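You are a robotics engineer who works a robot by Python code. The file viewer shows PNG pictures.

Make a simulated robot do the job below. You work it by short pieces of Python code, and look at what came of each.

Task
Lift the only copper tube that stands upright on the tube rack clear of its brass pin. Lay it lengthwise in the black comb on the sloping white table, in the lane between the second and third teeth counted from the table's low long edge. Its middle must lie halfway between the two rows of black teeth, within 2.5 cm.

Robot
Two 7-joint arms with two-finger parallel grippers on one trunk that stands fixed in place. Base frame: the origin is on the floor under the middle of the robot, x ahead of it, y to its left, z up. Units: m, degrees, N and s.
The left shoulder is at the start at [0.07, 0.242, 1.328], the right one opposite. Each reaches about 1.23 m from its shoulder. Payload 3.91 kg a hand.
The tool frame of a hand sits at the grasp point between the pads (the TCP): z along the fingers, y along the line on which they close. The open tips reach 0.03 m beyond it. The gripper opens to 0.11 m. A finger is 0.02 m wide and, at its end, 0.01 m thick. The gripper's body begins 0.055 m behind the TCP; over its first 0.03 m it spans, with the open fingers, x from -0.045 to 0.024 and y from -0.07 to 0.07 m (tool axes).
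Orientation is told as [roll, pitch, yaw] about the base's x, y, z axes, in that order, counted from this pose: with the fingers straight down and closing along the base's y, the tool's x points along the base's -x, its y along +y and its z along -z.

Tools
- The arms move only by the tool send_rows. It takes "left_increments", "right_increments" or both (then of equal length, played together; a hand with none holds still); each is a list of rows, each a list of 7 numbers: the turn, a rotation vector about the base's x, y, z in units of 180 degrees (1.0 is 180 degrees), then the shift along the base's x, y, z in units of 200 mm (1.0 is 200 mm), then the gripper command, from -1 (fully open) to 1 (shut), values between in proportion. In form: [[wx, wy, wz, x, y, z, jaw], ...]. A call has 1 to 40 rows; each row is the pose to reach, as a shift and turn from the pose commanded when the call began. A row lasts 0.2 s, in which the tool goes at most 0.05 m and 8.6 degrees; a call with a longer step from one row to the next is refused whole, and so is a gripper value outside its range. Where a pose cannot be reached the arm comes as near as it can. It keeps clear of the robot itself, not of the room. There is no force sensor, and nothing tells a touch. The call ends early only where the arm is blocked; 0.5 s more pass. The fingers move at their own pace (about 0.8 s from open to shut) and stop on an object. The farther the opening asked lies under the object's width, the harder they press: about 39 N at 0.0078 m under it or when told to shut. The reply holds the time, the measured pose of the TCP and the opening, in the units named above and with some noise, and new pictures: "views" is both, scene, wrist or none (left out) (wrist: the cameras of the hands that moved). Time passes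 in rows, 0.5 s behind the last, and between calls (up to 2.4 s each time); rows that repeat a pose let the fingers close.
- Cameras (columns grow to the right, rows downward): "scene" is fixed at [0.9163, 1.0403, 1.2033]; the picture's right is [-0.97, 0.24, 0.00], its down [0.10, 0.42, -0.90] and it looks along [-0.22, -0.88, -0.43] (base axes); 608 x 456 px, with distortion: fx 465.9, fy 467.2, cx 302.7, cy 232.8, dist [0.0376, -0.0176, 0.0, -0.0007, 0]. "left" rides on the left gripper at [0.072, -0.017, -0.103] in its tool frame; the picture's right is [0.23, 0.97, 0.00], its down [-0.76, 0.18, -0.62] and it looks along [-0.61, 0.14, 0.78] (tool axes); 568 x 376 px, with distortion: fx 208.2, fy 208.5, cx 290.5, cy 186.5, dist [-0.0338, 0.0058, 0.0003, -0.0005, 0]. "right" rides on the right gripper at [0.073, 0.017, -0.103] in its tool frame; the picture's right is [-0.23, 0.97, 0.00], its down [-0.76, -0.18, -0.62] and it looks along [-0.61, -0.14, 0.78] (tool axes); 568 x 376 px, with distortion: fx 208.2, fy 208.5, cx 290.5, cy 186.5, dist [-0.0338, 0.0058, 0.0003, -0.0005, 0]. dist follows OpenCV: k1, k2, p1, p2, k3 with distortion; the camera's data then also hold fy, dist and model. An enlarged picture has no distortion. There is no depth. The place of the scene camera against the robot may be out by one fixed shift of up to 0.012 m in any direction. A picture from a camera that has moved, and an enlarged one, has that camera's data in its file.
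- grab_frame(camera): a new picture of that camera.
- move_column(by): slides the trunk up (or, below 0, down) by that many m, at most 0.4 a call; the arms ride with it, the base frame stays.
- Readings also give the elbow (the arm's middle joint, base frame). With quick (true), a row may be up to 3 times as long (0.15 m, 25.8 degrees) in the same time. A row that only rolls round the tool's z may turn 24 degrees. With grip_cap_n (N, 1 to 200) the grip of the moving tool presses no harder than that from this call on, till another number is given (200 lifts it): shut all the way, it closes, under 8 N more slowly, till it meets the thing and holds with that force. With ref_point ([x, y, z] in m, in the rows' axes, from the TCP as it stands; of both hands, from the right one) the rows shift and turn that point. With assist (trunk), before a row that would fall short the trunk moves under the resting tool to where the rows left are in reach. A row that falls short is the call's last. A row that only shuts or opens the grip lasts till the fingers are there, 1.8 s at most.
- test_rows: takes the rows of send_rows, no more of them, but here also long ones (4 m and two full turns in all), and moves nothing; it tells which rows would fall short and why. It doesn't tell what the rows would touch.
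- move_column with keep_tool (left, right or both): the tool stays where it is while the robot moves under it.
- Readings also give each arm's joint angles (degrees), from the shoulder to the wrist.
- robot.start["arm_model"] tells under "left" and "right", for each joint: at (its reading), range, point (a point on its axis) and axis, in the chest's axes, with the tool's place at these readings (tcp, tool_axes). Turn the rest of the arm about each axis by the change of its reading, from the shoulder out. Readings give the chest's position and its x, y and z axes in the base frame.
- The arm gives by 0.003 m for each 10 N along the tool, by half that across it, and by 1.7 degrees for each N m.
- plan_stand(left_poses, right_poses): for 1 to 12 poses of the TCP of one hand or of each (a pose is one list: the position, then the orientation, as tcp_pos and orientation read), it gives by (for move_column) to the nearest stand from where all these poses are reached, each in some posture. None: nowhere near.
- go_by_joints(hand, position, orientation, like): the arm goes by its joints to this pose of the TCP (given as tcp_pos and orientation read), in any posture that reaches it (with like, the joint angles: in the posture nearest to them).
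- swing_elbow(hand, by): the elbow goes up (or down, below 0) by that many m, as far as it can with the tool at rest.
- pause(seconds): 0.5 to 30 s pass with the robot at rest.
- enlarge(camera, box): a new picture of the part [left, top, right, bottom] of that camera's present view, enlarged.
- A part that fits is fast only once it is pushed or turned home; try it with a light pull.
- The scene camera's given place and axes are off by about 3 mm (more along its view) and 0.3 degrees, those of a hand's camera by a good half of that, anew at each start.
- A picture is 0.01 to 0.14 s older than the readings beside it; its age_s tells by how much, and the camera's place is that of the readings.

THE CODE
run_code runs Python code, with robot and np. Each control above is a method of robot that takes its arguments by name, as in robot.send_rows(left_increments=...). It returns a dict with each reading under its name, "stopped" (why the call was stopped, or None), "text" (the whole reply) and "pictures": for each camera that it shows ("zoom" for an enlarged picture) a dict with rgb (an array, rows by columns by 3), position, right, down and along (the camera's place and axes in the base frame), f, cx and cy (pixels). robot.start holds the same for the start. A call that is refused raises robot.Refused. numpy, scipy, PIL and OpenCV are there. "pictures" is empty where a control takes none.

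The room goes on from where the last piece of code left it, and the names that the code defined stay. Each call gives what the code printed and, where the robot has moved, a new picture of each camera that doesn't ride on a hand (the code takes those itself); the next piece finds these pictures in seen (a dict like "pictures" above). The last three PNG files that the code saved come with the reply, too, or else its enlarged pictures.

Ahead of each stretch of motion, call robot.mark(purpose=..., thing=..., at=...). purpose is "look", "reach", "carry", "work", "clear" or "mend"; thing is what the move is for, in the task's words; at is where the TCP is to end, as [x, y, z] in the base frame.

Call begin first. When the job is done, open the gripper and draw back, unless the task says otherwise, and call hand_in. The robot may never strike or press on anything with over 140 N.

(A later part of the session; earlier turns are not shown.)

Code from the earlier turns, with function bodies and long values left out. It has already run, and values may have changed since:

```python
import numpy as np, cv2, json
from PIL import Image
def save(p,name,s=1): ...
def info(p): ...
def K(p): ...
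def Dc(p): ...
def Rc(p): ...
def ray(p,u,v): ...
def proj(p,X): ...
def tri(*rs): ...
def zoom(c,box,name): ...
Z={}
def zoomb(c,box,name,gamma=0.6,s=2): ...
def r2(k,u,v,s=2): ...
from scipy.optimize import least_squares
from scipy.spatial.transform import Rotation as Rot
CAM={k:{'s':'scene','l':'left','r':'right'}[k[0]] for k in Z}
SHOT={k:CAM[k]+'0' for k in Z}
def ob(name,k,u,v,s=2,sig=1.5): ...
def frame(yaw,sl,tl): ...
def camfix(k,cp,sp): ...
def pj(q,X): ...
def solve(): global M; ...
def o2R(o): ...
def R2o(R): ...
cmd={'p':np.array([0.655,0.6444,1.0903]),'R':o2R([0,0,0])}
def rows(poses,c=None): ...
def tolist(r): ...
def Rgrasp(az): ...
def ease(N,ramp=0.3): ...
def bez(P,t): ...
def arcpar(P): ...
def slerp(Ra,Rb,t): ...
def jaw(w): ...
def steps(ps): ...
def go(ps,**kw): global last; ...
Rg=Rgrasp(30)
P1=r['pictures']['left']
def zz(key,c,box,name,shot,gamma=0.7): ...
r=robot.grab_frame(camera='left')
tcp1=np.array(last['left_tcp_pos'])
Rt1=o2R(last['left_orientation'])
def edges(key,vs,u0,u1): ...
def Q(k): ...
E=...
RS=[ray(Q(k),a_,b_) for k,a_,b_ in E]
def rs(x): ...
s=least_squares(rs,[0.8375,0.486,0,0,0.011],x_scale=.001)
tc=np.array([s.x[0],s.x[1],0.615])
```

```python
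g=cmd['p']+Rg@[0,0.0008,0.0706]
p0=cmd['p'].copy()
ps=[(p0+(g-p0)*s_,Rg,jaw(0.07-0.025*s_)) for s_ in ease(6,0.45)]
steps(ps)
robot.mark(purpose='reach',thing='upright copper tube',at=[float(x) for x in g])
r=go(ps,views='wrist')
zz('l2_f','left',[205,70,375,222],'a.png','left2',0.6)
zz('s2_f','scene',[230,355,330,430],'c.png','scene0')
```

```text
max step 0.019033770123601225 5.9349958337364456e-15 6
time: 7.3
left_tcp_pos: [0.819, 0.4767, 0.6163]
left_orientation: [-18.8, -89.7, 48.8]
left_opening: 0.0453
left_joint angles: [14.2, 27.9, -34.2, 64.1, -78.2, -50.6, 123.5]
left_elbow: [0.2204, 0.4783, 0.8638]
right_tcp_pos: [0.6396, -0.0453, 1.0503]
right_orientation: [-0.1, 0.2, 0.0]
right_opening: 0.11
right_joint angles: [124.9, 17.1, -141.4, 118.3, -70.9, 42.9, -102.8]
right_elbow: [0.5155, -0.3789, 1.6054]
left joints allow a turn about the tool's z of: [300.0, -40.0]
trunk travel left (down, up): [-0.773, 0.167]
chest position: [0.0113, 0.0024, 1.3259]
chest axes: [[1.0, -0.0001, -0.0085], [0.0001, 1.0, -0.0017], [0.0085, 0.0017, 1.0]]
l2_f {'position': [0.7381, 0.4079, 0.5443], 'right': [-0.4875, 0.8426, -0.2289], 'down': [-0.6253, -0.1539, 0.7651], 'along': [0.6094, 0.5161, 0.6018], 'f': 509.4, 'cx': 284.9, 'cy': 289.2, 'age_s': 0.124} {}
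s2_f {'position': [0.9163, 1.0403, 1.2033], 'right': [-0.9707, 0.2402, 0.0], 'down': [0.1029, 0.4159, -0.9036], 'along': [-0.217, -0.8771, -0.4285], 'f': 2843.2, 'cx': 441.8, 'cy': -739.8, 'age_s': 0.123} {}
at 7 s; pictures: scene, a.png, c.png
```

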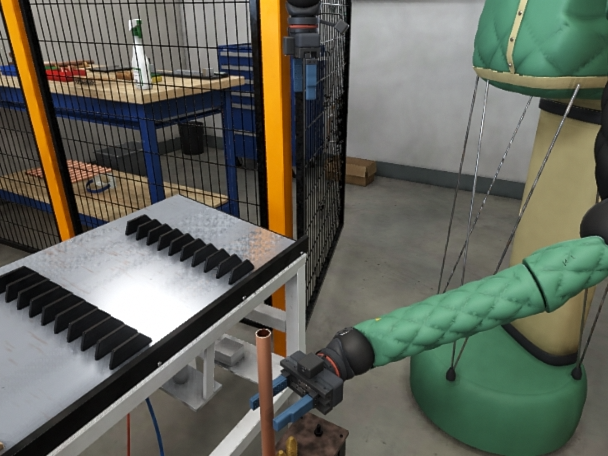

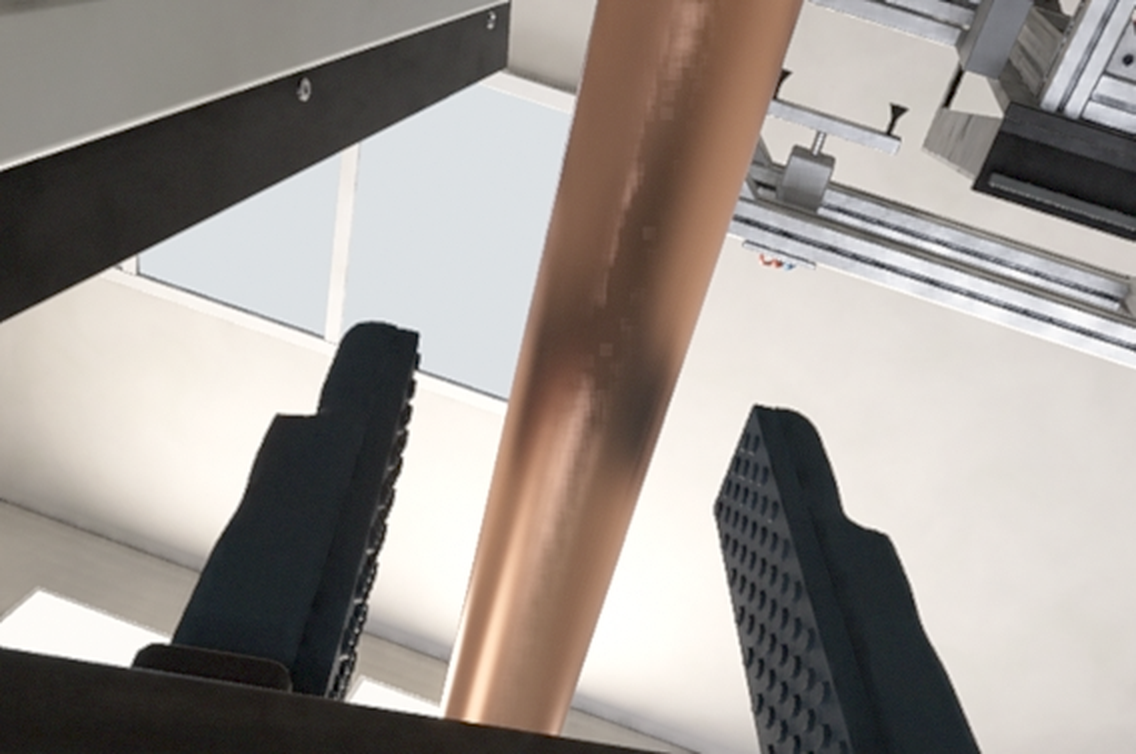

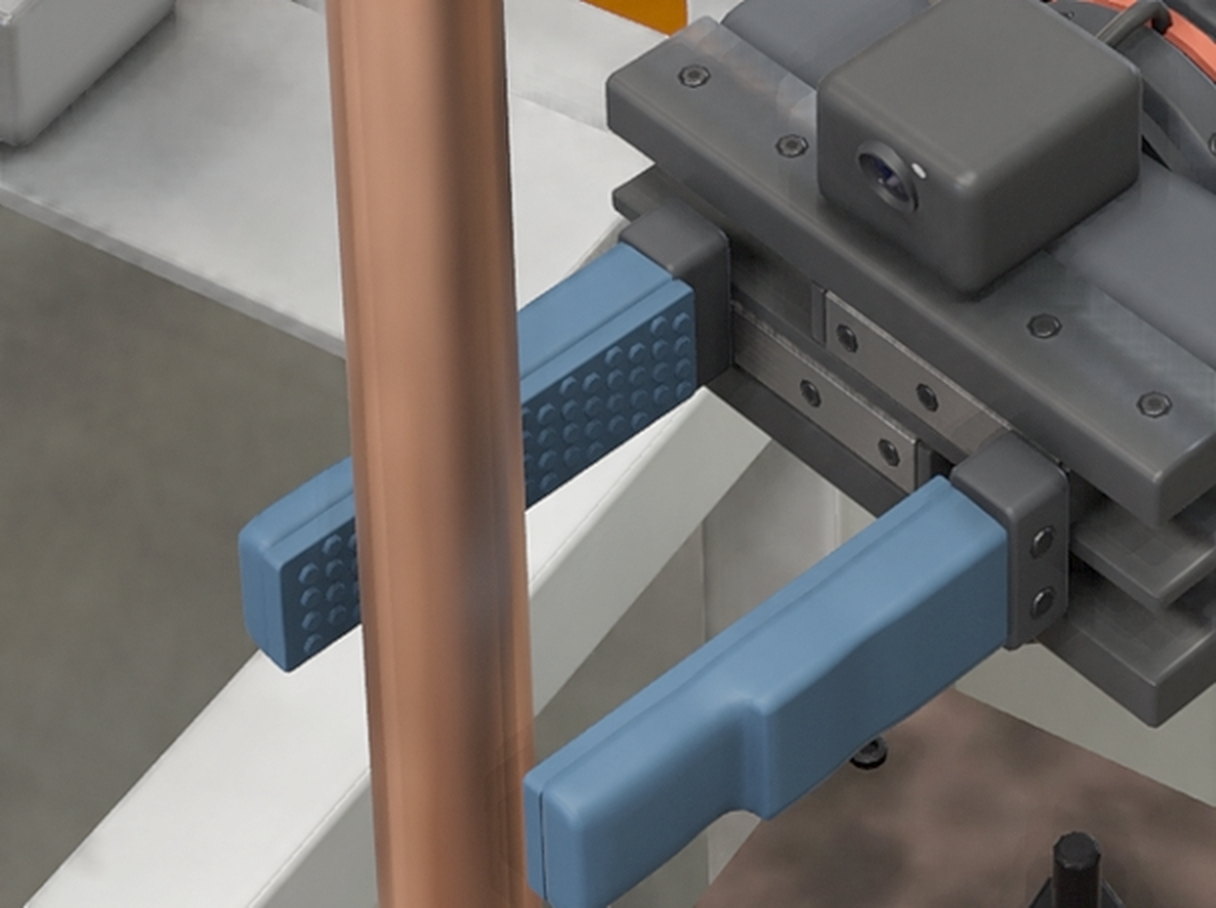

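```python
tcp2=np.array(last['left_tcp_pos']); Rt2=o2R(last['left_orientation'])
print('tube in tool',Rt2.T@(tc-tcp2))
t1=tri(r2q('s2_f',288,671),r2q('l2_f',418,332)) if 0 else None
def rq(k,a_,b_): return ray(Q(k),(a_+.5)/2-.5,(b_+.5)/2-.5)
pR=tri(rq('s2_f',288,671),rq('l2_f',418,332)); pL=tri(rq('s2_f',525,777),rq('l2_f',714,510))
print(pR,pL,Rt2.T@(pR[0]-tcp2),Rt2.T@(pL[0]-tcp2),'tube rel tips mid',Rt2.T@(tc-(pR[0]+pL[0])/2))
u,v,n=M['u'],M['v'],M['n']
Rpl=np.c_[-u,np.cross(-n,-u),-n]
# table surface from tooth feet
print('tooth h',(M['O']-M['pts']['footA1f'])@n,(M['O']-M['pts']['footA1n'])@n,'far screw',(M['O']-M['pts']['fscrew'])@n,'rail',(M['O']-M['pts']['railc'])@n,(M['pts']['railc']-M['O'])@v)
lane=M['O']+M['D']/2*u+1.5*M['pitch']*v-(0.0325-0.011)*n
zb=M['pts']['h3'][2]; zt=M['pts']['top'][2]; print('tube z',zb,zt,'len',zt-zb)
xb=tcp2[2]-zb; xt=tcp2[2]-zt; xm=(xb+xt)/2; print('in tool x: bottom,top,mid',xb,xt,xm)
pl=lane-Rpl@[xm,0,0.0215]; hov=pl+0.065*n
print('lane',lane,'pl',pl)
up=g+[0,0,0.075]
f=arcpar([up,up+[0,0,0.16],hov+0.16*n+[-0.03,0.05,0],hov])
Ls=0.075; Lc=sum(np.linalg.norm(f(a_)-f(b_)) for a_,b_ in zip(np.linspace(0,1,50)[:-1],np.linspace(0,1,50)[1:]))
def sm(t): t=np.clip(t,0,1); return t*t*(3-2*t)
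def trap(t,r_=0.2):
    t=np.clip(t,0,1); k=1/(1-r_)
    return k*(t*t/(2*r_) if t<r_ else (t-r_/2 if t<1-r_ else 1-r_-(1-t)**2/(2*r_)))
ps3=[]
for s_ in ease(32,0.33):
    d=s_*(Ls+Lc)
    if d<Ls: ps3.append((g+[0,0,d],Rg,1))
    else:
        t=(d-Ls)/Lc; ps3.append((f(t),slerp(Rg,Rpl,trap(t/0.86)),1))
steps(ps3)
for p,R,j in ps3:
    X=np.array([p+R@[x_,0,0.0215] for x_ in np.linspace(xt,xb,34)])
    vv=(X-M['O'])@v; hh=(X-M['O'])@n
    dist=np.hypot(np.maximum(0,-0.055-vv),np.maximum(0,hh))-0.011
    print(p,'foot',X[-1],'clear of table/teeth %.3f'%dist.min())
print(robot.test_rows(left_increments=tolist(rows(ps3)))['text'])
```

```text
tube in tool [ 0.0012 -0.0002  0.0208]
(array([0.8561, 0.4674, 0.6059]), [0.0004, 0.0004]) (array([0.8316, 0.5114, 0.6256]), [0.0005, 0.0005]) [ 0.0103 -0.0266  0.0276] [-0.0095  0.0238  0.0282] tube rel tips mid [ 0.0008  0.0012 -0.0071]
tooth h 0.033121573312236786 0.031236484408681535 far screw 0.031844773913609466 rail 0.01925000987812839 -0.03400164958948064
tube z 0.44083036428694755 0.7694708928932643 len 0.32864052860631676
in tool x: bottom,top,mid 0.1754696357130524 -0.15317089289326435 0.011149371409894027
lane [0.9767 0.2372 0.7004] pl [0.9827 0.247  0.7217]
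max step 0.021503618615320515 6.849831818194406 32
[0.8206 0.4767 0.6155] foot [0.8392 0.4875 0.44  ] clear of table/teeth 0.155
[0.8206 0.4767 0.6178] foot [0.8392 0.4875 0.4423] clear of table/teeth 0.155
[0.8206 0.4767 0.6225] foot [0.8392 0.4875 0.4471] clear of table/teeth 0.155
[0.8206 0.4767 0.6301] foot [0.8392 0.4875 0.4546] clear of table/teeth 0.155
[0.8206 0.4767 0.6406] foot [0.8392 0.4875 0.4652] clear of table/teeth 0.155
[0.8206 0.4767 0.6541] foot [0.8392 0.4875 0.4786] clear of table/teeth 0.155
[0.8206 0.4767 0.6701] foot [0.8392 0.4875 0.4947] clear of table/teeth 0.155
[0.8206 0.4767 0.6884] foot [0.8392 0.4875 0.513 ] clear of table/teeth 0.155
[0.8211 0.476  0.7084] foot [0.8379 0.4853 0.5327] clear of table/teeth 0.154
[0.8229 0.4734 0.7293] foot [0.8334 0.4772 0.5528] clear of table/teeth 0.151
[0.8261 0.4689 0.75  ] foot [0.8253 0.4628 0.5733] clear of table/teeth 0.146
[0.8307 0.4623 0.77  ] foot [0.8147 0.4428 0.595 ] clear of table/teeth 0.139
[0.8366 0.4539 0.7889] foot [0.8052 0.4207 0.6181] clear of table/teeth 0.130
[0.8437 0.4438 0.8065] foot [0.7975 0.3971 0.6423] clear of table/teeth 0.119
[0.8519 0.432  0.8225] foot [0.7918 0.3724 0.6673] clear of table/teeth 0.106
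[0.8612 0.4187 0.8366] foot [0.7882 0.3468 0.6926] clear of table/teeth 0.091
[0.8715 0.4041 0.8485] foot [0.7867 0.3208 0.7177] clear of table/teeth 0.075
[0.8826 0.3882 0.8579] foot [0.7873 0.2945 0.7421] clear of table/teeth 0.063
[0.8943 0.3714 0.8644] foot [0.7902 0.2685 0.7653] clear of table/teeth 0.062
[0.9065 0.354  0.8676] foot [0.7951 0.2432 0.7865] clear of table/teeth 0.071
[0.9188 0.3364 0.867 ] foot [0.8019 0.219  0.8052] clear of table/teeth 0.085
[0.9308 0.3192 0.8624] foot [0.8104 0.1971 0.8193] clear of table/teeth 0.097
[0.9418 0.3033 0.8542] foot [0.82   0.1788 0.8242] clear of table/teeth 0.099
[0.9514 0.2896 0.8433] foot [0.8291 0.164  0.8202] clear of table/teeth 0.093
[0.9592 0.2784 0.8311] foot [0.8368 0.1526 0.8097] clear of table/teeth 0.081
[0.9652 0.2697 0.8191] foot [0.8428 0.144  0.7977] clear of table/teeth 0.068
[0.9697 0.2632 0.8083] foot [0.8473 0.1375 0.7869] clear of table/teeth 0.056
[0.9728 0.2587 0.7994] foot [0.8504 0.1329 0.778 ] clear of table/teeth 0.046
[0.9749 0.2556 0.7928] foot [0.8525 0.1299 0.7714] clear of table/teeth 0.039
[0.9762 0.2538 0.7886] foot [0.8537 0.1281 0.7672] clear of table/teeth 0.035
[0.9767 0.253  0.7866] foot [0.8543 0.1273 0.7652] clear of table/teeth 0.033
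[0.9769 0.2528 0.7862] foot [0.8544 0.1271 0.7648] clear of table/teeth 0.032
every row is in reach
at 7 s; pictures: scene
```

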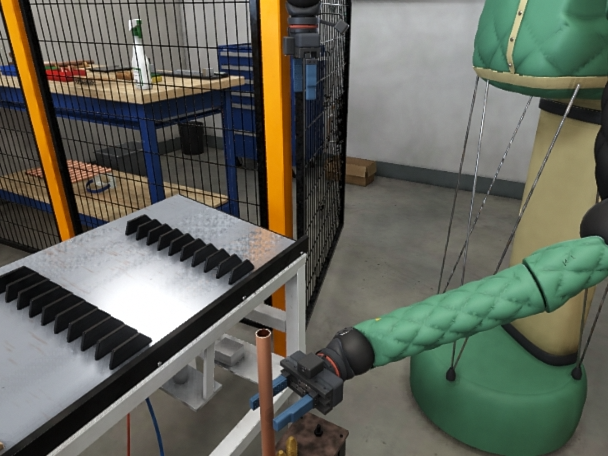

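```python
r=go([(g,Rg,1)],views='none')
w=r['left_opening']; print('opening',w)
assert 0.017<w<0.024
up=g+[0,0,0.085]
robot.mark(purpose='carry',thing='copper tube, lifted clear of its brass pin',at=[float(x) for x in up])
r=go([(g+[0,0,0.085*s_],Rg,1) for s_ in ease(8,0.45)],views='wrist')
zz('s3','scene',[180,250,360,456],'a.png','scene0')
zz('l3_f','left',[205,20,375,222],'b.png','left3',0.6)
```

```text
time: 8.1
left_tcp_pos: [0.8188, 0.4754, 0.6166]
left_orientation: [9.2, -89.7, 20.6]
left_opening: 0.0214
left_joint angles: [14.1, 27.9, -34.2, 64.2, -78.2, -50.7, 123.2]
left_elbow: [0.2179, 0.4784, 0.8623]
right_tcp_pos: [0.6397, -0.045, 1.0502]
right_orientation: [-0.1, 0.2, 0.0]
right_opening: 0.11
right_joint angles: [124.9, 17.1, -141.4, 118.3, -71.0, 42.9, -102.8]
right_elbow: [0.5155, -0.3789, 1.6054]
left joints allow a turn about the tool's z of: [300.0, -40.0]
trunk travel left (down, up): [-0.773, 0.167]
chest position: [0.0117, 0.0027, 1.3259]
chest axes: [[1.0, 0.0, -0.0088], [0.0, 1.0, -0.0019], [0.0088, 0.0019, 1.0]]
opening 0.0214
time: 10.1
left_tcp_pos: [0.8188, 0.4743, 0.7027]
left_orientation: [8.8, -89.7, 21.1]
left_opening: 0.0214
left_joint angles: [11.3, 31.6, -30.4, 77.7, -69.1, -50.6, 110.4]
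left_elbow: [0.1963, 0.5111, 0.873]
right_tcp_pos: [0.6397, -0.0452, 1.0502]
right_orientation: [-0.1, 0.2, 0.0]
right_opening: 0.11
right_joint angles: [124.8, 17.0, -141.5, 118.3, -71.0, 42.8, -102.7]
right_elbow: [0.5155, -0.3789, 1.6054]
left joints allow a turn about the tool's z of: [300.0, -60.0]
trunk travel left (down, up): [-0.773, 0.167]
chest position: [0.0127, 0.0024, 1.3274]
chest axes: [[1.0, 0.0, -0.0086], [0.0, 1.0, -0.0019], [0.0086, 0.0019, 1.0]]
s3 {'position': [0.9163, 1.0403, 1.2033], 'right': [-0.9707, 0.2402, 0.0], 'down': [0.1029, 0.4159, -0.9036], 'along': [-0.217, -0.8771, -0.4285], 'f': 1039.0, 'cx': 376.5, 'cy': -38.2, 'age_s': 0.097} {}
l3_f {'position': [0.7368, 0.4082, 0.6311], 'right': [-0.4877, 0.843, -0.2267], 'down': [-0.624, -0.155, 0.766], 'along': [0.6106, 0.515, 0.6016], 'f': 380.0, 'cx': 284.6, 'cy': 311.4, 'age_s': 0.099} {}
at 10 s; pictures: scene, a.png, b.png
```

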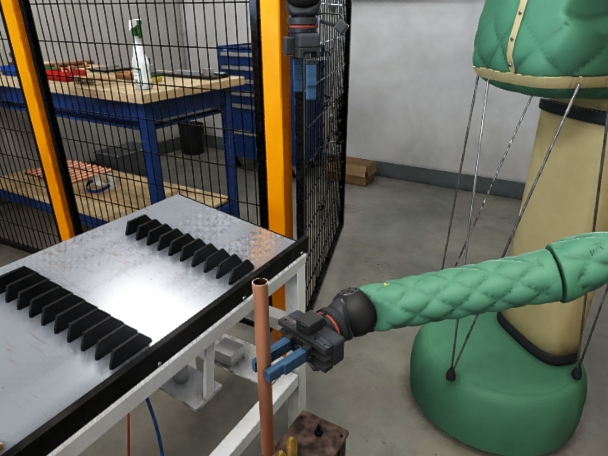

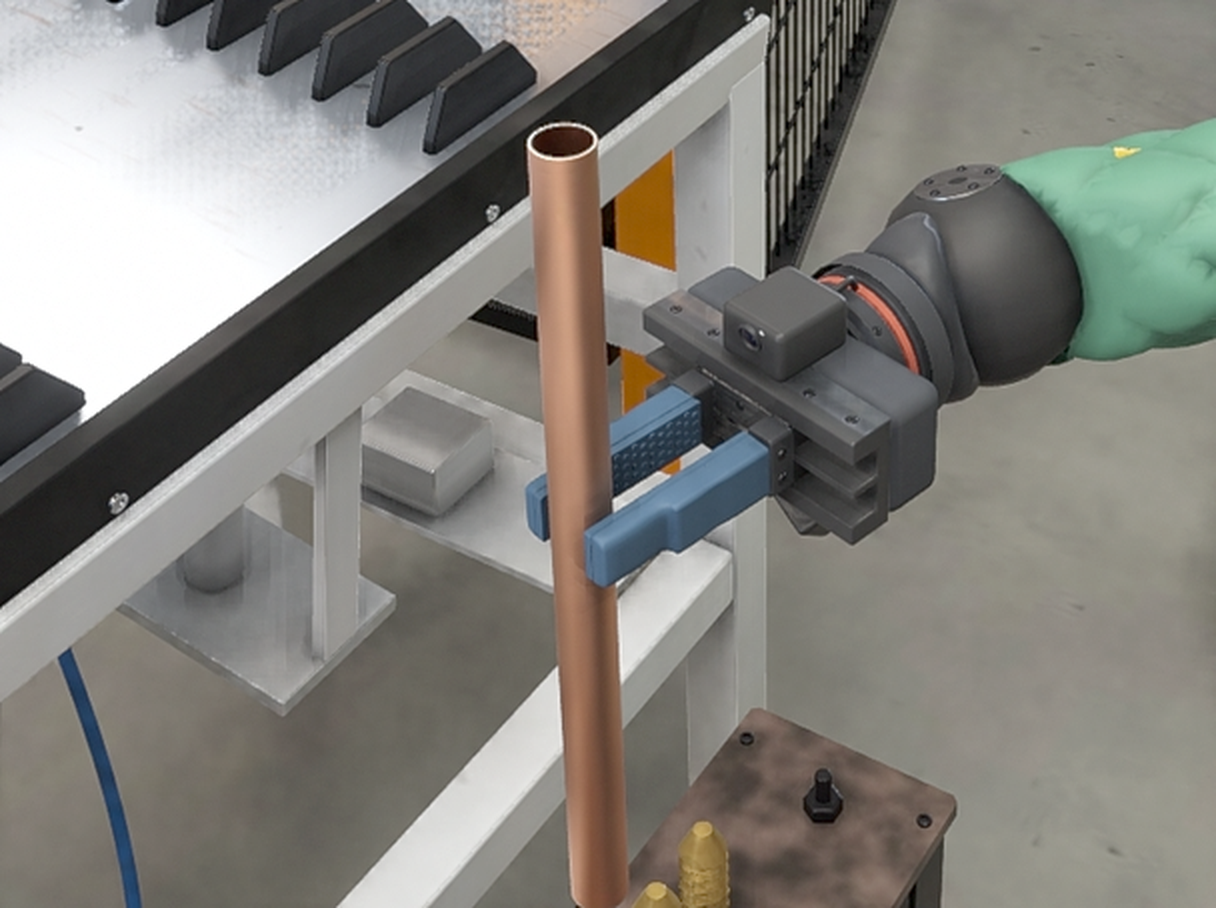

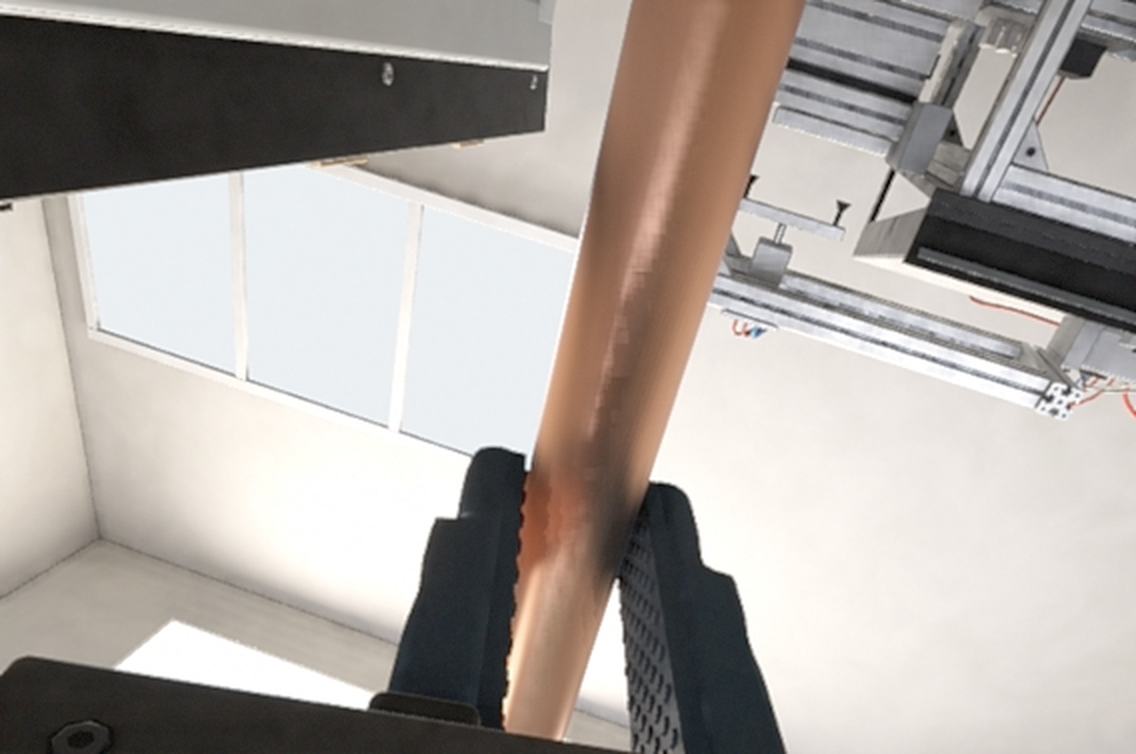

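```python
tcp3=np.array(last['left_tcp_pos']); Rt3=o2R(last['left_orientation'])
pred=[pj(Q('s3'),tcp3+Rt3@[x_,0,0.0215])*2+.5 for x_ in (xt,xb)]
print('predicted top, foot px',pred,'seen top (563,141)')
assert np.linalg.norm(pred[0]-[563,141])<15
up=cmd['p'].copy(); hov=pl+0.06*n
f=arcpar([up,up+[0,-0.02,0.13],hov+0.15*n+[-0.03,0.05,0],hov])
ps3=[(f(t),slerp(Rg,Rpl,trap(t/0.88,0.1)),1) for t in ease(23,0.3)]
steps(ps3)
cl=[]
for p,R,j in ps3:
    X=np.array([p+R@[x_,0,0.0215] for x_ in np.linspace(xt,xb,34)])
    vv=(X-M['O'])@v; hh=(X-M['O'])@n
    cl.append((np.hypot(np.maximum(0,-0.055-vv),np.maximum(0,hh))-0.011).min())
print(np.round(cl,3)); assert min(cl)>0.02
t=robot.test_rows(left_increments=tolist(rows(ps3)))['text']; print(t); assert 'every row' in t
robot.mark(purpose='carry',thing='copper tube to the lane between the second and third teeth',at=[float(x) for x in pl])
r=go(ps3,views='wrist'); save(r['pictures']['left'],'b.png',2)
zz('s4','scene',[50,200,290,380],'a.png','scene0')
```

```text
predicted top, foot px [array([563.2315, 146.4287]), array([603.293 , 886.6176])] seen top (563,141)
max step 0.022762054312923358 6.749462573748594 23
[0.155 0.154 0.153 0.15  0.144 0.136 0.124 0.111 0.096 0.079 0.061 0.045
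 0.042 0.053 0.066 0.075 0.078 0.068 0.053 0.041 0.033 0.028 0.027]
every row is in reach
time: 14.8
left_tcp_pos: [0.9755, 0.251, 0.7824]
left_orientation: [-7.3, -0.1, 44.7]
left_opening: 0.0214
left_joint angles: [42.5, 12.4, -21.0, 58.4, 26.9, -89.7, 55.5]
left_elbow: [0.4564, 0.3448, 0.9587]
right_tcp_pos: [0.6396, -0.0457, 1.0502]
right_orientation: [-0.1, 0.2, 0.0]
right_opening: 0.11
right_joint angles: [125.1, 16.9, -141.4, 118.6, -71.2, 42.8, -102.3]
right_elbow: [0.5151, -0.3752, 1.6037]
left joints allow a turn about the tool's z of: [240.0, -140.0]
trunk travel left (down, up): [-0.773, 0.167]
chest position: [0.0146, 0.0003, 1.3264]
chest axes: [[0.9999, 0.0, -0.011], [0.0, 1.0, -0.0005], [0.011, 0.0005, 0.9999]]
s4 {'position': [0.9163, 1.0403, 1.2033], 'right': [-0.9707, 0.2402, 0.0], 'down': [0.1029, 0.4159, -0.9036], 'along': [-0.217, -0.8771, -0.4285], 'f': 1183.4, 'cx': 637.4, 'cy': 82.9, 'age_s': 0.099} {}
at 15 s; pictures: scene, b.png, a.png
```

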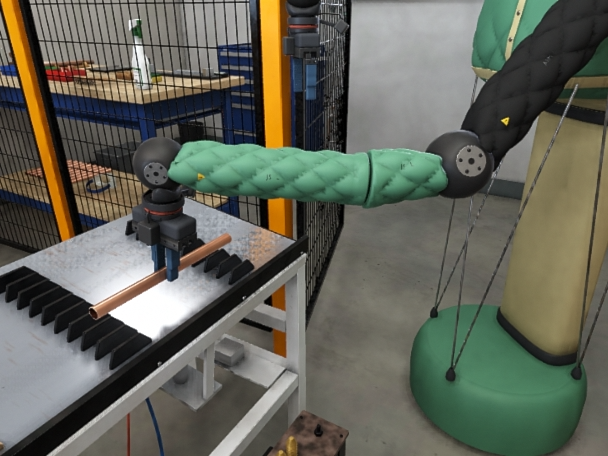

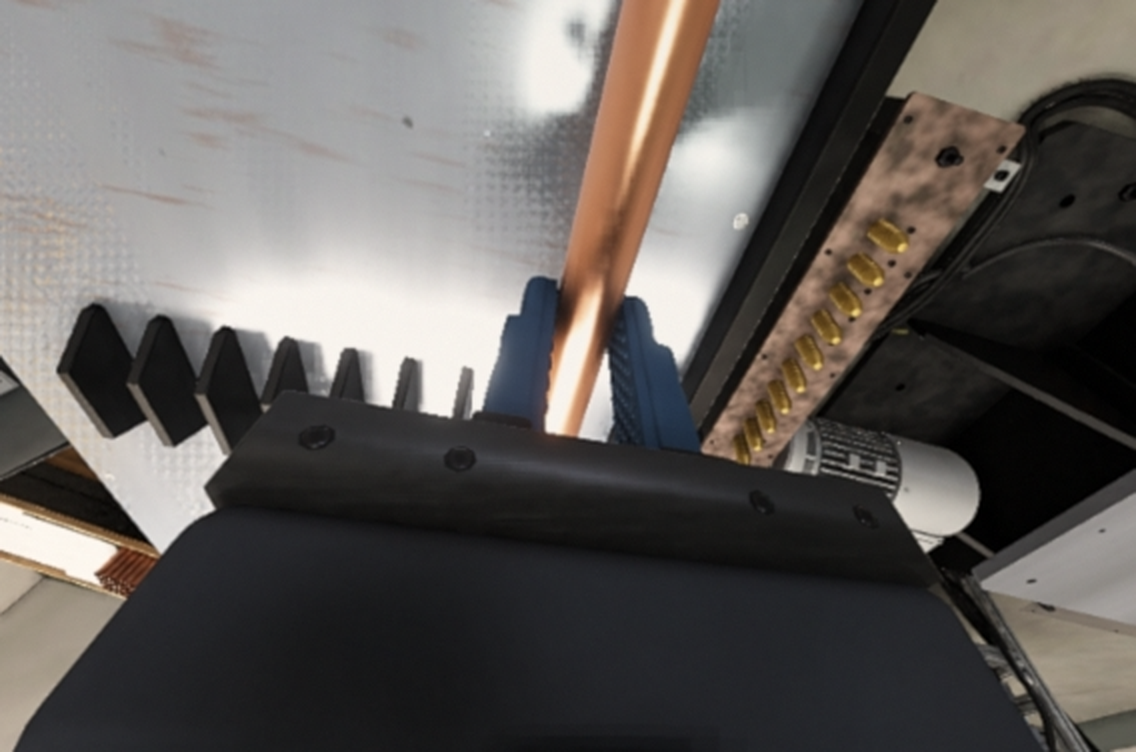

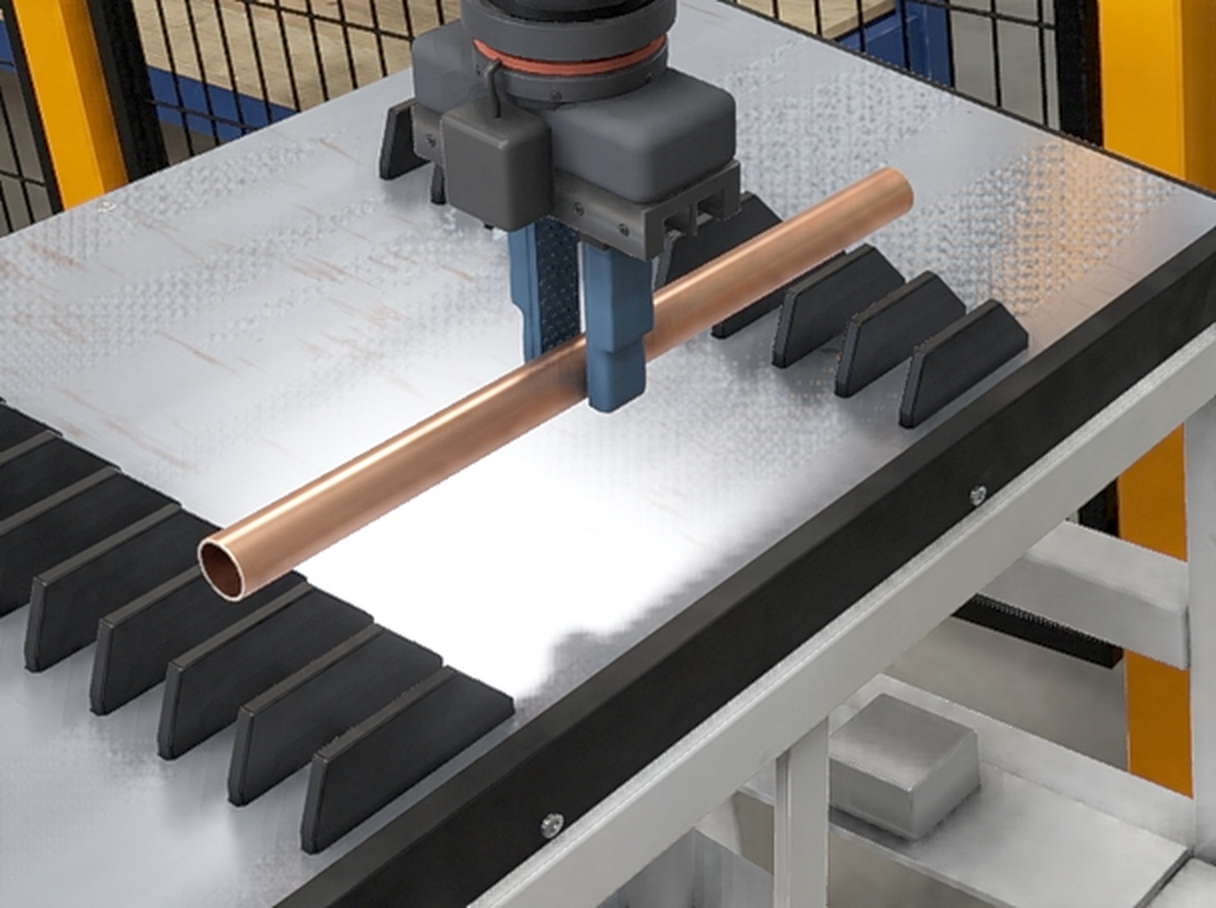

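```python
tcp4=np.array(last['left_tcp_pos']); Rt4=o2R(last['left_orientation'])
zz('l4_b','left',[20,130,250,240],'a.png','left4',0.6)
zz('l4_t','left',[180,0,480,220],'b.png','left4',0.8)
zz('s4_e','scene',[70,280,150,340],'c.png','scene0',0.8)
```

```text
l4_b {'position': [0.9261, 0.1972, 0.8869], 'right': [-0.84, 0.5283, -0.1241], 'down': [0.3612, 0.7149, 0.5987], 'along': [0.405, 0.4581, -0.7913], 'f': 489.3, 'cx': 663.2, 'cy': 192.2, 'age_s': 0.1} {}
l4_t {'position': [0.9261, 0.1972, 0.8869], 'right': [-0.84, 0.5283, -0.1241], 'down': [0.3612, 0.7149, 0.5987], 'along': [0.405, 0.4581, -0.7913], 'f': 342.2, 'cx': 214.6, 'cy': 320.1, 'age_s': 0.1} {}
s4_e {'position': [0.9163, 1.0403, 1.2033], 'right': [-0.9707, 0.2402, 0.0], 'down': [0.1029, 0.4159, -0.9036], 'along': [-0.217, -0.8771, -0.4285], 'f': 3553.2, 'cx': 1761.3, 'cy': -356.0, 'age_s': 0.099} {}
at 15 s; pictures: a.png, b.png, c.png
```

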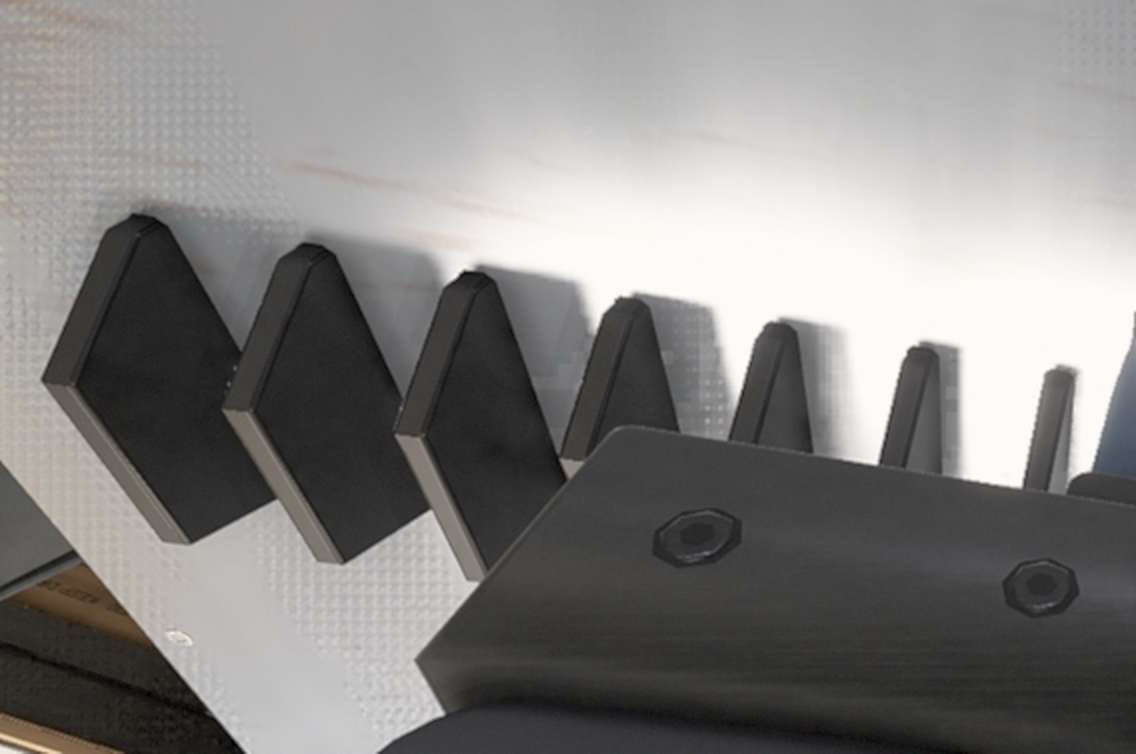

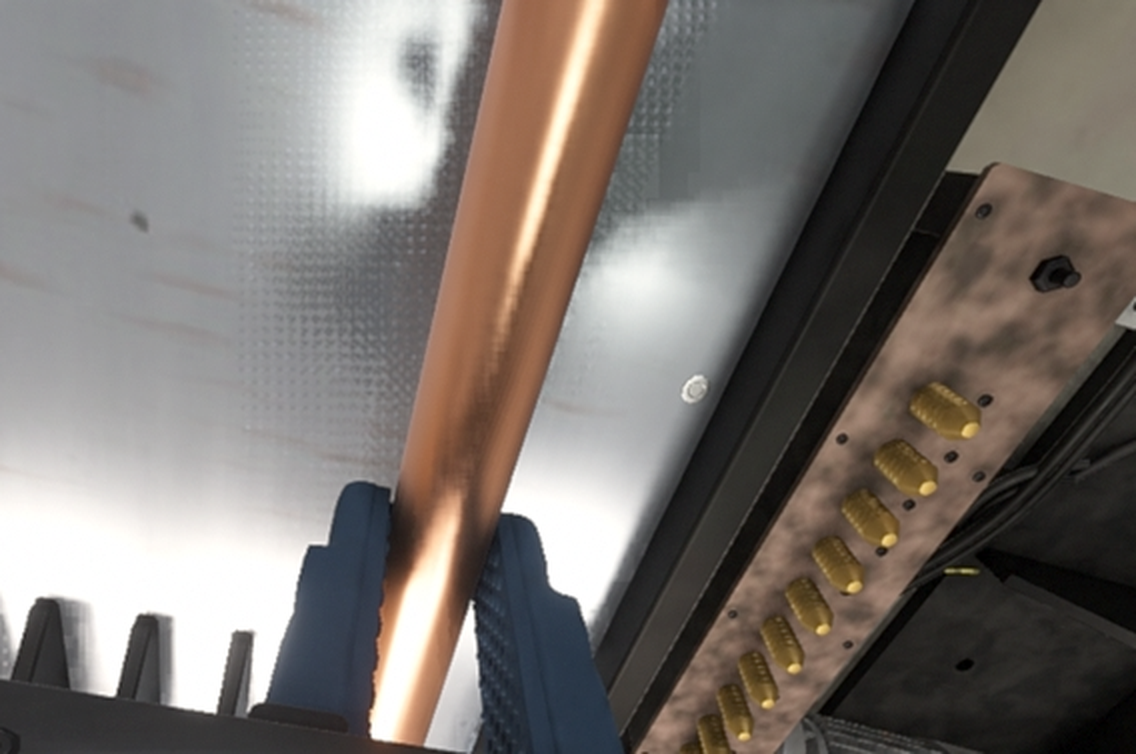

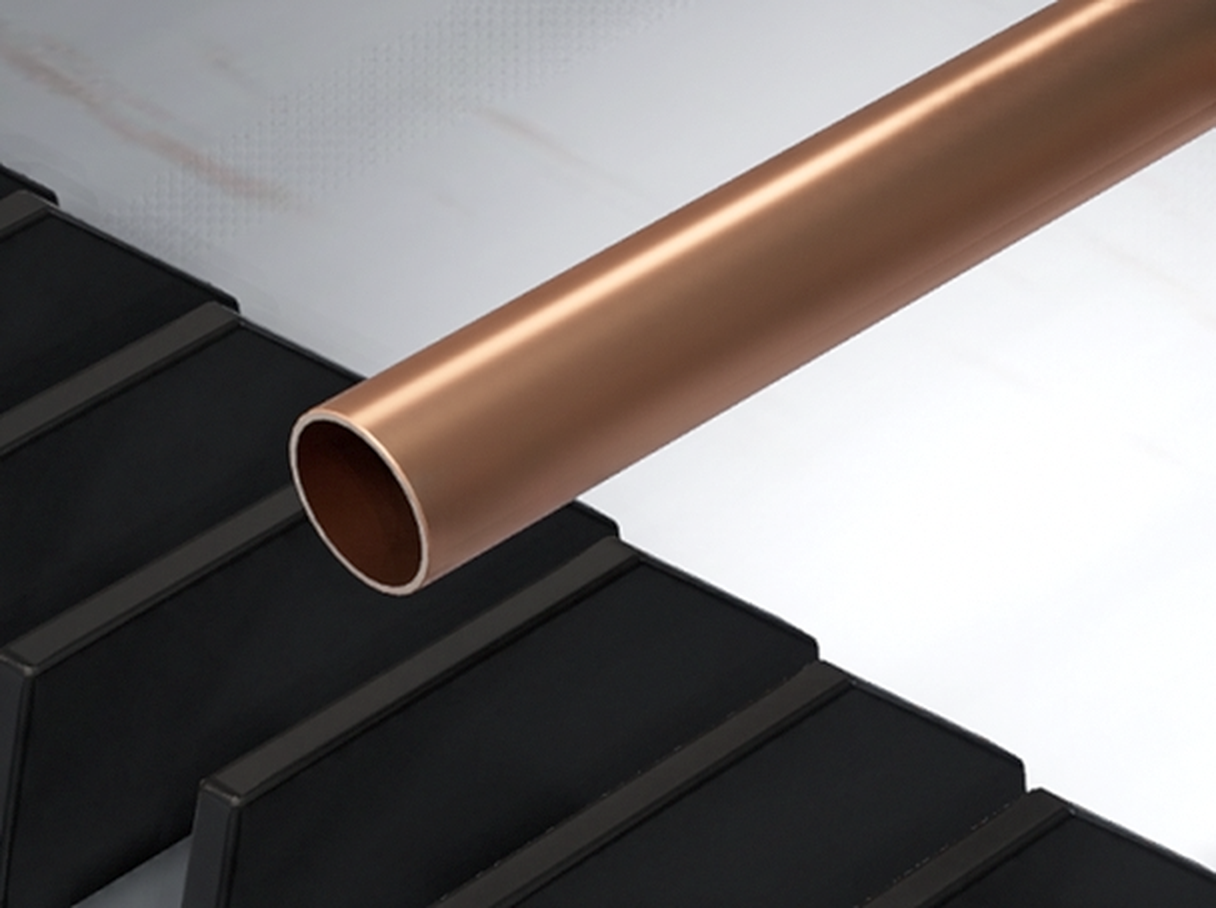

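```python
zz('s4_f','scene',[145,222,245,297],'c.png','scene0',0.8)
zz('l4_r','left',[390,35,520,190],'b.png','left4',0.7)
```

```text
s4_f {'position': [0.9163, 1.0403, 1.2033], 'right': [-0.9707, 0.2402, 0.0], 'down': [0.1029, 0.4159, -0.9036], 'along': [-0.217, -0.8771, -0.4285], 'f': 2834.0, 'cx': 956.4, 'cy': 65.5, 'age_s': 0.099} {}
l4_r {'position': [0.9261, 0.1972, 0.8869], 'right': [-0.84, 0.5283, -0.1241], 'down': [0.3612, 0.7149, 0.5987], 'along': [0.405, 0.4581, -0.7913], 'f': 483.8, 'cx': -112.2, 'cy': 368.3, 'age_s': 0.1} {}
at 15 s; pictures: c.png, b.png
```

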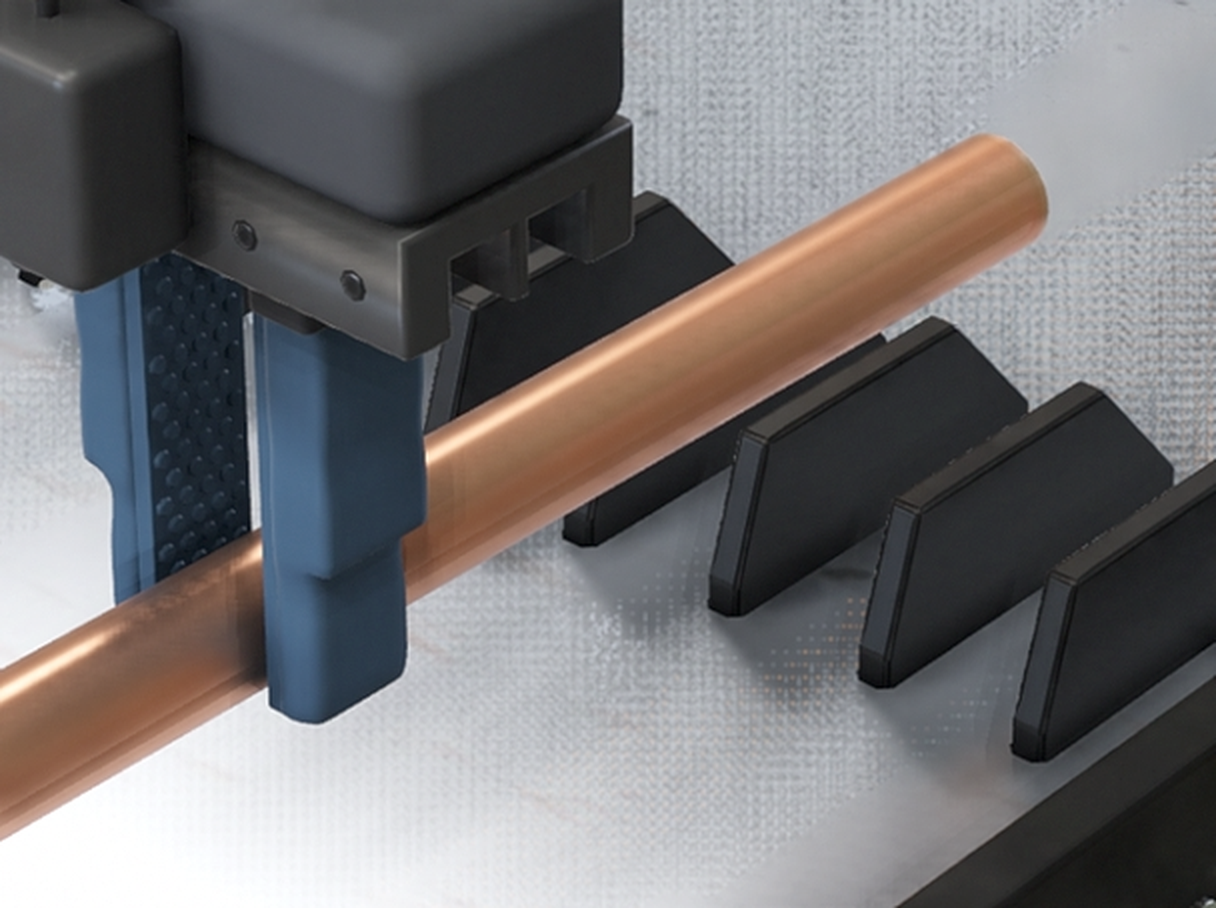

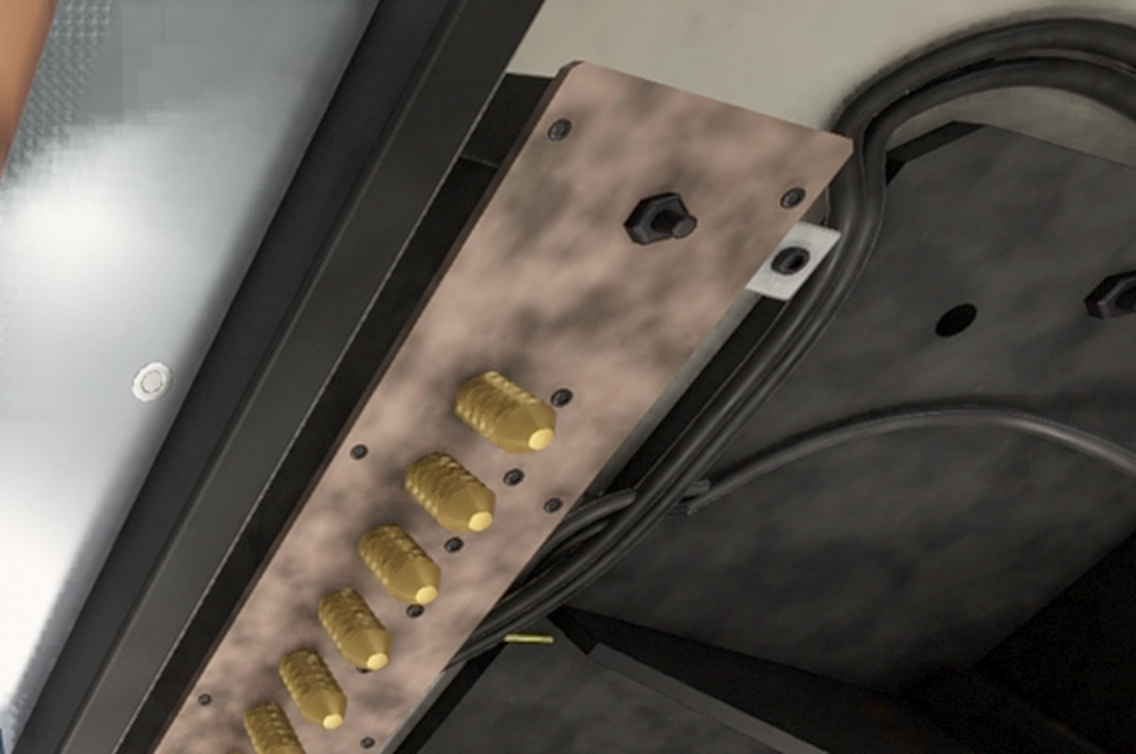

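```python
for nm,a_,b_ in [(('B',10,1),60,384),(('B',10,0),177,542),(('B',9,1),238,410),(('B',9,0),330,562),(('B',8,1),410,436),(('B',8,0),474,580)]: ob(nm,'l4_b',a_,b_,sig=1.2)
for nm,a_,b_ in [('h1',559,129),('h2',792,197),('bolt',686,226),('h3',561,397),('h4',513,477),('h5',552,505),('h6',453,545),('h7',359,452),('pin1',541,438),('pin2',480,521),('pin4',377,661),('pin5',332,719)]: ob(nm,'l4_r',a_,b_,sig=.7)
ob('spot','l4_t',140,222,sig=1);ob('spot','s_comb1',135,337,1,.7)
solve()
u,v,n=M['u'],M['v'],M['n']
def tab(X): d=np.array(X)-M['O']; return np.array([d@u,d@v,d@n])
print('spot',tab(M['pts']['spot']),'feet',tab(M['pts']['footA1f']),tab(M['pts']['footA1n']))
E=[('l4_t',502,2),('l4_t',668,2),('l4_t',450,240),('l4_t',585,240),('l4_t',409,430),('l4_t',528,430),
('s4_e',400,362),('s4_e',700,198),('s4_e',1050,3),('s4_e',660,448),('s4_e',900,311),('s4_e',1210,131),('s4_f',430,433),('s4_f',960,144),('s4_f',500,547),('s4_f',1000,258),('s4_f',3,838),('s4_f',3,668)]
RS=[rq(*e) for e in E]
def rs(x):
    c=M['O']+0.15*u+x[0]*v+x[1]*n; d=u+x[2]*v+x[3]*n; d/=np.linalg.norm(d); o=[]
    for (p,w) in RS:
        m=np.cross(w,d); m/=np.linalg.norm(m); o.append(abs((c-p)@m)-0.011)
    return np.array(o)*1000
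s=least_squares(rs,[0.051,0.039,0,0],x_scale=.001); print('tube v,n at mid, slopes',s.x,s.fun.round(2),'lane v',1.5*M['pitch'])
c=M['O']+0.15*u+s.x[0]*v+s.x[1]*n; d=u+s.x[2]*v+s.x[3]*n; d/=np.linalg.norm(d)
e1=tri((c,d),rq('s4_e',359,502)); e0=tri((c,d),rq('s4_f',1013,186))
print('ends',tab(e1[0]),e1[1],tab(e0[0]),e0[1],'mid u',tab((e0[0]+e1[0])/2),'want',M['D']/2)
print('in tool',Rt4.T@(e1[0]-tcp4),Rt4.T@(e0[0]-tcp4))
print('tcp in table',tab(tcp4),'tips',[tab(tcp4+Rt4@[0,y_,0.03]) for y_ in(-.02,.02)])
```

```text
rms 0.43257455387240623
O [0.834  0.1713 0.7158]
pitch 0.03416511021332062
LA 0.05121523211097605
LB 0.052377597818544994
D 0.29538587040515396
u [0.7074 0.7068 0.0015]
v [ 0.7008 -0.7017  0.1286]
n [-0.0919  0.0899  0.9917]
cp {'scene': array([ 0.0019,  0.0075,  0.0024, -0.003 , -0.0015, -0.005 ]), 'left': array([-0.0009, -0.0005, -0.004 , -0.0023, -0.0007, -0.0003]), 'right': array([ 0.001 , -0.0003,  0.0003,  0.0006, -0.0004,  0.0002])}
sp {'left0': array([-0.    ,  0.    , -0.0001, -0.0002, -0.0001,  0.0004]), 'left1': array([-0.    , -0.    ,  0.    , -0.0001, -0.    , -0.    ]), 'left4': array([-0.0001, -0.0001,  0.    ,  0.    ,  0.    , -0.0004]), 'right0': array([ 0.0001, -0.    ,  0.    ,  0.0001, -0.0001,  0.    ])}
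yaw,slope,tilt [44.9753  7.3879 -0.0837] sd [0.0009 0.0012 0.0012 0.0019 0.0024 0.0019 0.0001 0.0002 0.0002 0.0006]
big (('B', 8, 0), 'l4_b', 236.75, 289.75, 1.2) [2.3016 0.9507]
spot [ 0.1212  0.1347 -0.0326] feet [-0.0476 -0.0031 -0.033 ] [ 0.0345 -0.0044 -0.0312]
tube v,n at mid, slopes [0.0516 0.0394 0.0039 0.0105] [-0.26  0.11 -0.19 -0.7  -0.22  0.04 -0.11 -0.24 -0.02 -0.17  0.07  0.1
 -0.17 -0.63 -0.65 -0.46 -0.34 -0.13] lane v 0.05124766531998093
ends [0.3115 0.0523 0.0412] [0.0001, 0.0001] [-0.0217  0.0508  0.0374] [0.0003, 0.0003] mid u [0.1449 0.0515 0.0393] want 0.14769293520257698
in tool [-0.155   0.0002  0.019 ] [0.1782 0.0001 0.0229]
tcp in table [0.1565 0.0518 0.0602] tips [array([0.1564, 0.0717, 0.0302]), array([0.1566, 0.0317, 0.0303])]
at 15 s; pictures: none, as the robot has not moved
```

```python
dR=Rot.from_rotvec(np.cross(d,u)).as_matrix()
p0=cmd['p'].copy(); Ra=cmd['R'].copy(); Rb=dR@Ra
p1=p0-0.0606*n-0.0004*v
ps=[(p0+(p1-p0)*s_,slerp(Ra,Rb,min(1,s_/0.4)),1) for s_ in ease(9,0.5)]
steps(ps)
robot.mark(purpose='carry',thing='copper tube into the lane between the second and third teeth',at=[float(x) for x in p1])
r=go(ps,views='wrist'); save(r['pictures']['left'],'b.png',2)
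zz('s5','scene',[60,225,280,385],'a.png','scene0')
zz('s5_e','scene',[75,305,155,365],'c.png','scene0',0.6)
print('tcp in table',tab(r['left_tcp_pos']))
```

```text
max step 0.012009666534344456 0.28757132365468757 9
time: 17.1
left_tcp_pos: [0.9813, 0.2453, 0.7228]
left_orientation: [-7.2, 0.6, 44.9]
left_opening: 0.0214
left_joint angles: [43.3, 10.3, -21.2, 49.7, 26.2, -83.2, 53.5]
left_elbow: [0.461, 0.3264, 0.9606]
right_tcp_pos: [0.6395, -0.0458, 1.0504]
right_orientation: [-0.1, 0.2, 0.0]
right_opening: 0.11
right_joint angles: [125.1, 16.9, -141.4, 118.6, -71.2, 42.8, -102.3]
right_elbow: [0.5151, -0.3752, 1.6037]
left joints allow a turn about the tool's z of: [230.0, -130.0]
trunk travel left (down, up): [-0.773, 0.167]
chest position: [0.0144, 0.0003, 1.3265]
chest axes: [[0.9999, 0.0, -0.0109], [0.0, 1.0, -0.0005], [0.0109, 0.0005, 0.9999]]
s5 {'position': [0.9163, 1.0403, 1.2033], 'right': [-0.9707, 0.2402, 0.0], 'down': [0.1029, 0.4159, -0.9036], 'along': [-0.217, -0.8771, -0.4285], 'f': 1301.0, 'cx': 670.9, 'cy': 26.9, 'age_s': 0.108} {}
s5_e {'position': [0.9163, 1.0403, 1.2033], 'right': [-0.9707, 0.2402, 0.0], 'down': [0.1029, 0.4159, -0.9036], 'along': [-0.217, -0.8771, -0.4285], 'f': 3553.2, 'cx': 1722.9, 'cy': -544.3, 'age_s': 0.108} {}
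tcp in table [0.1565 0.0522 0.0001]
at 17 s; pictures: scene, b.png, a.png, c.png
```

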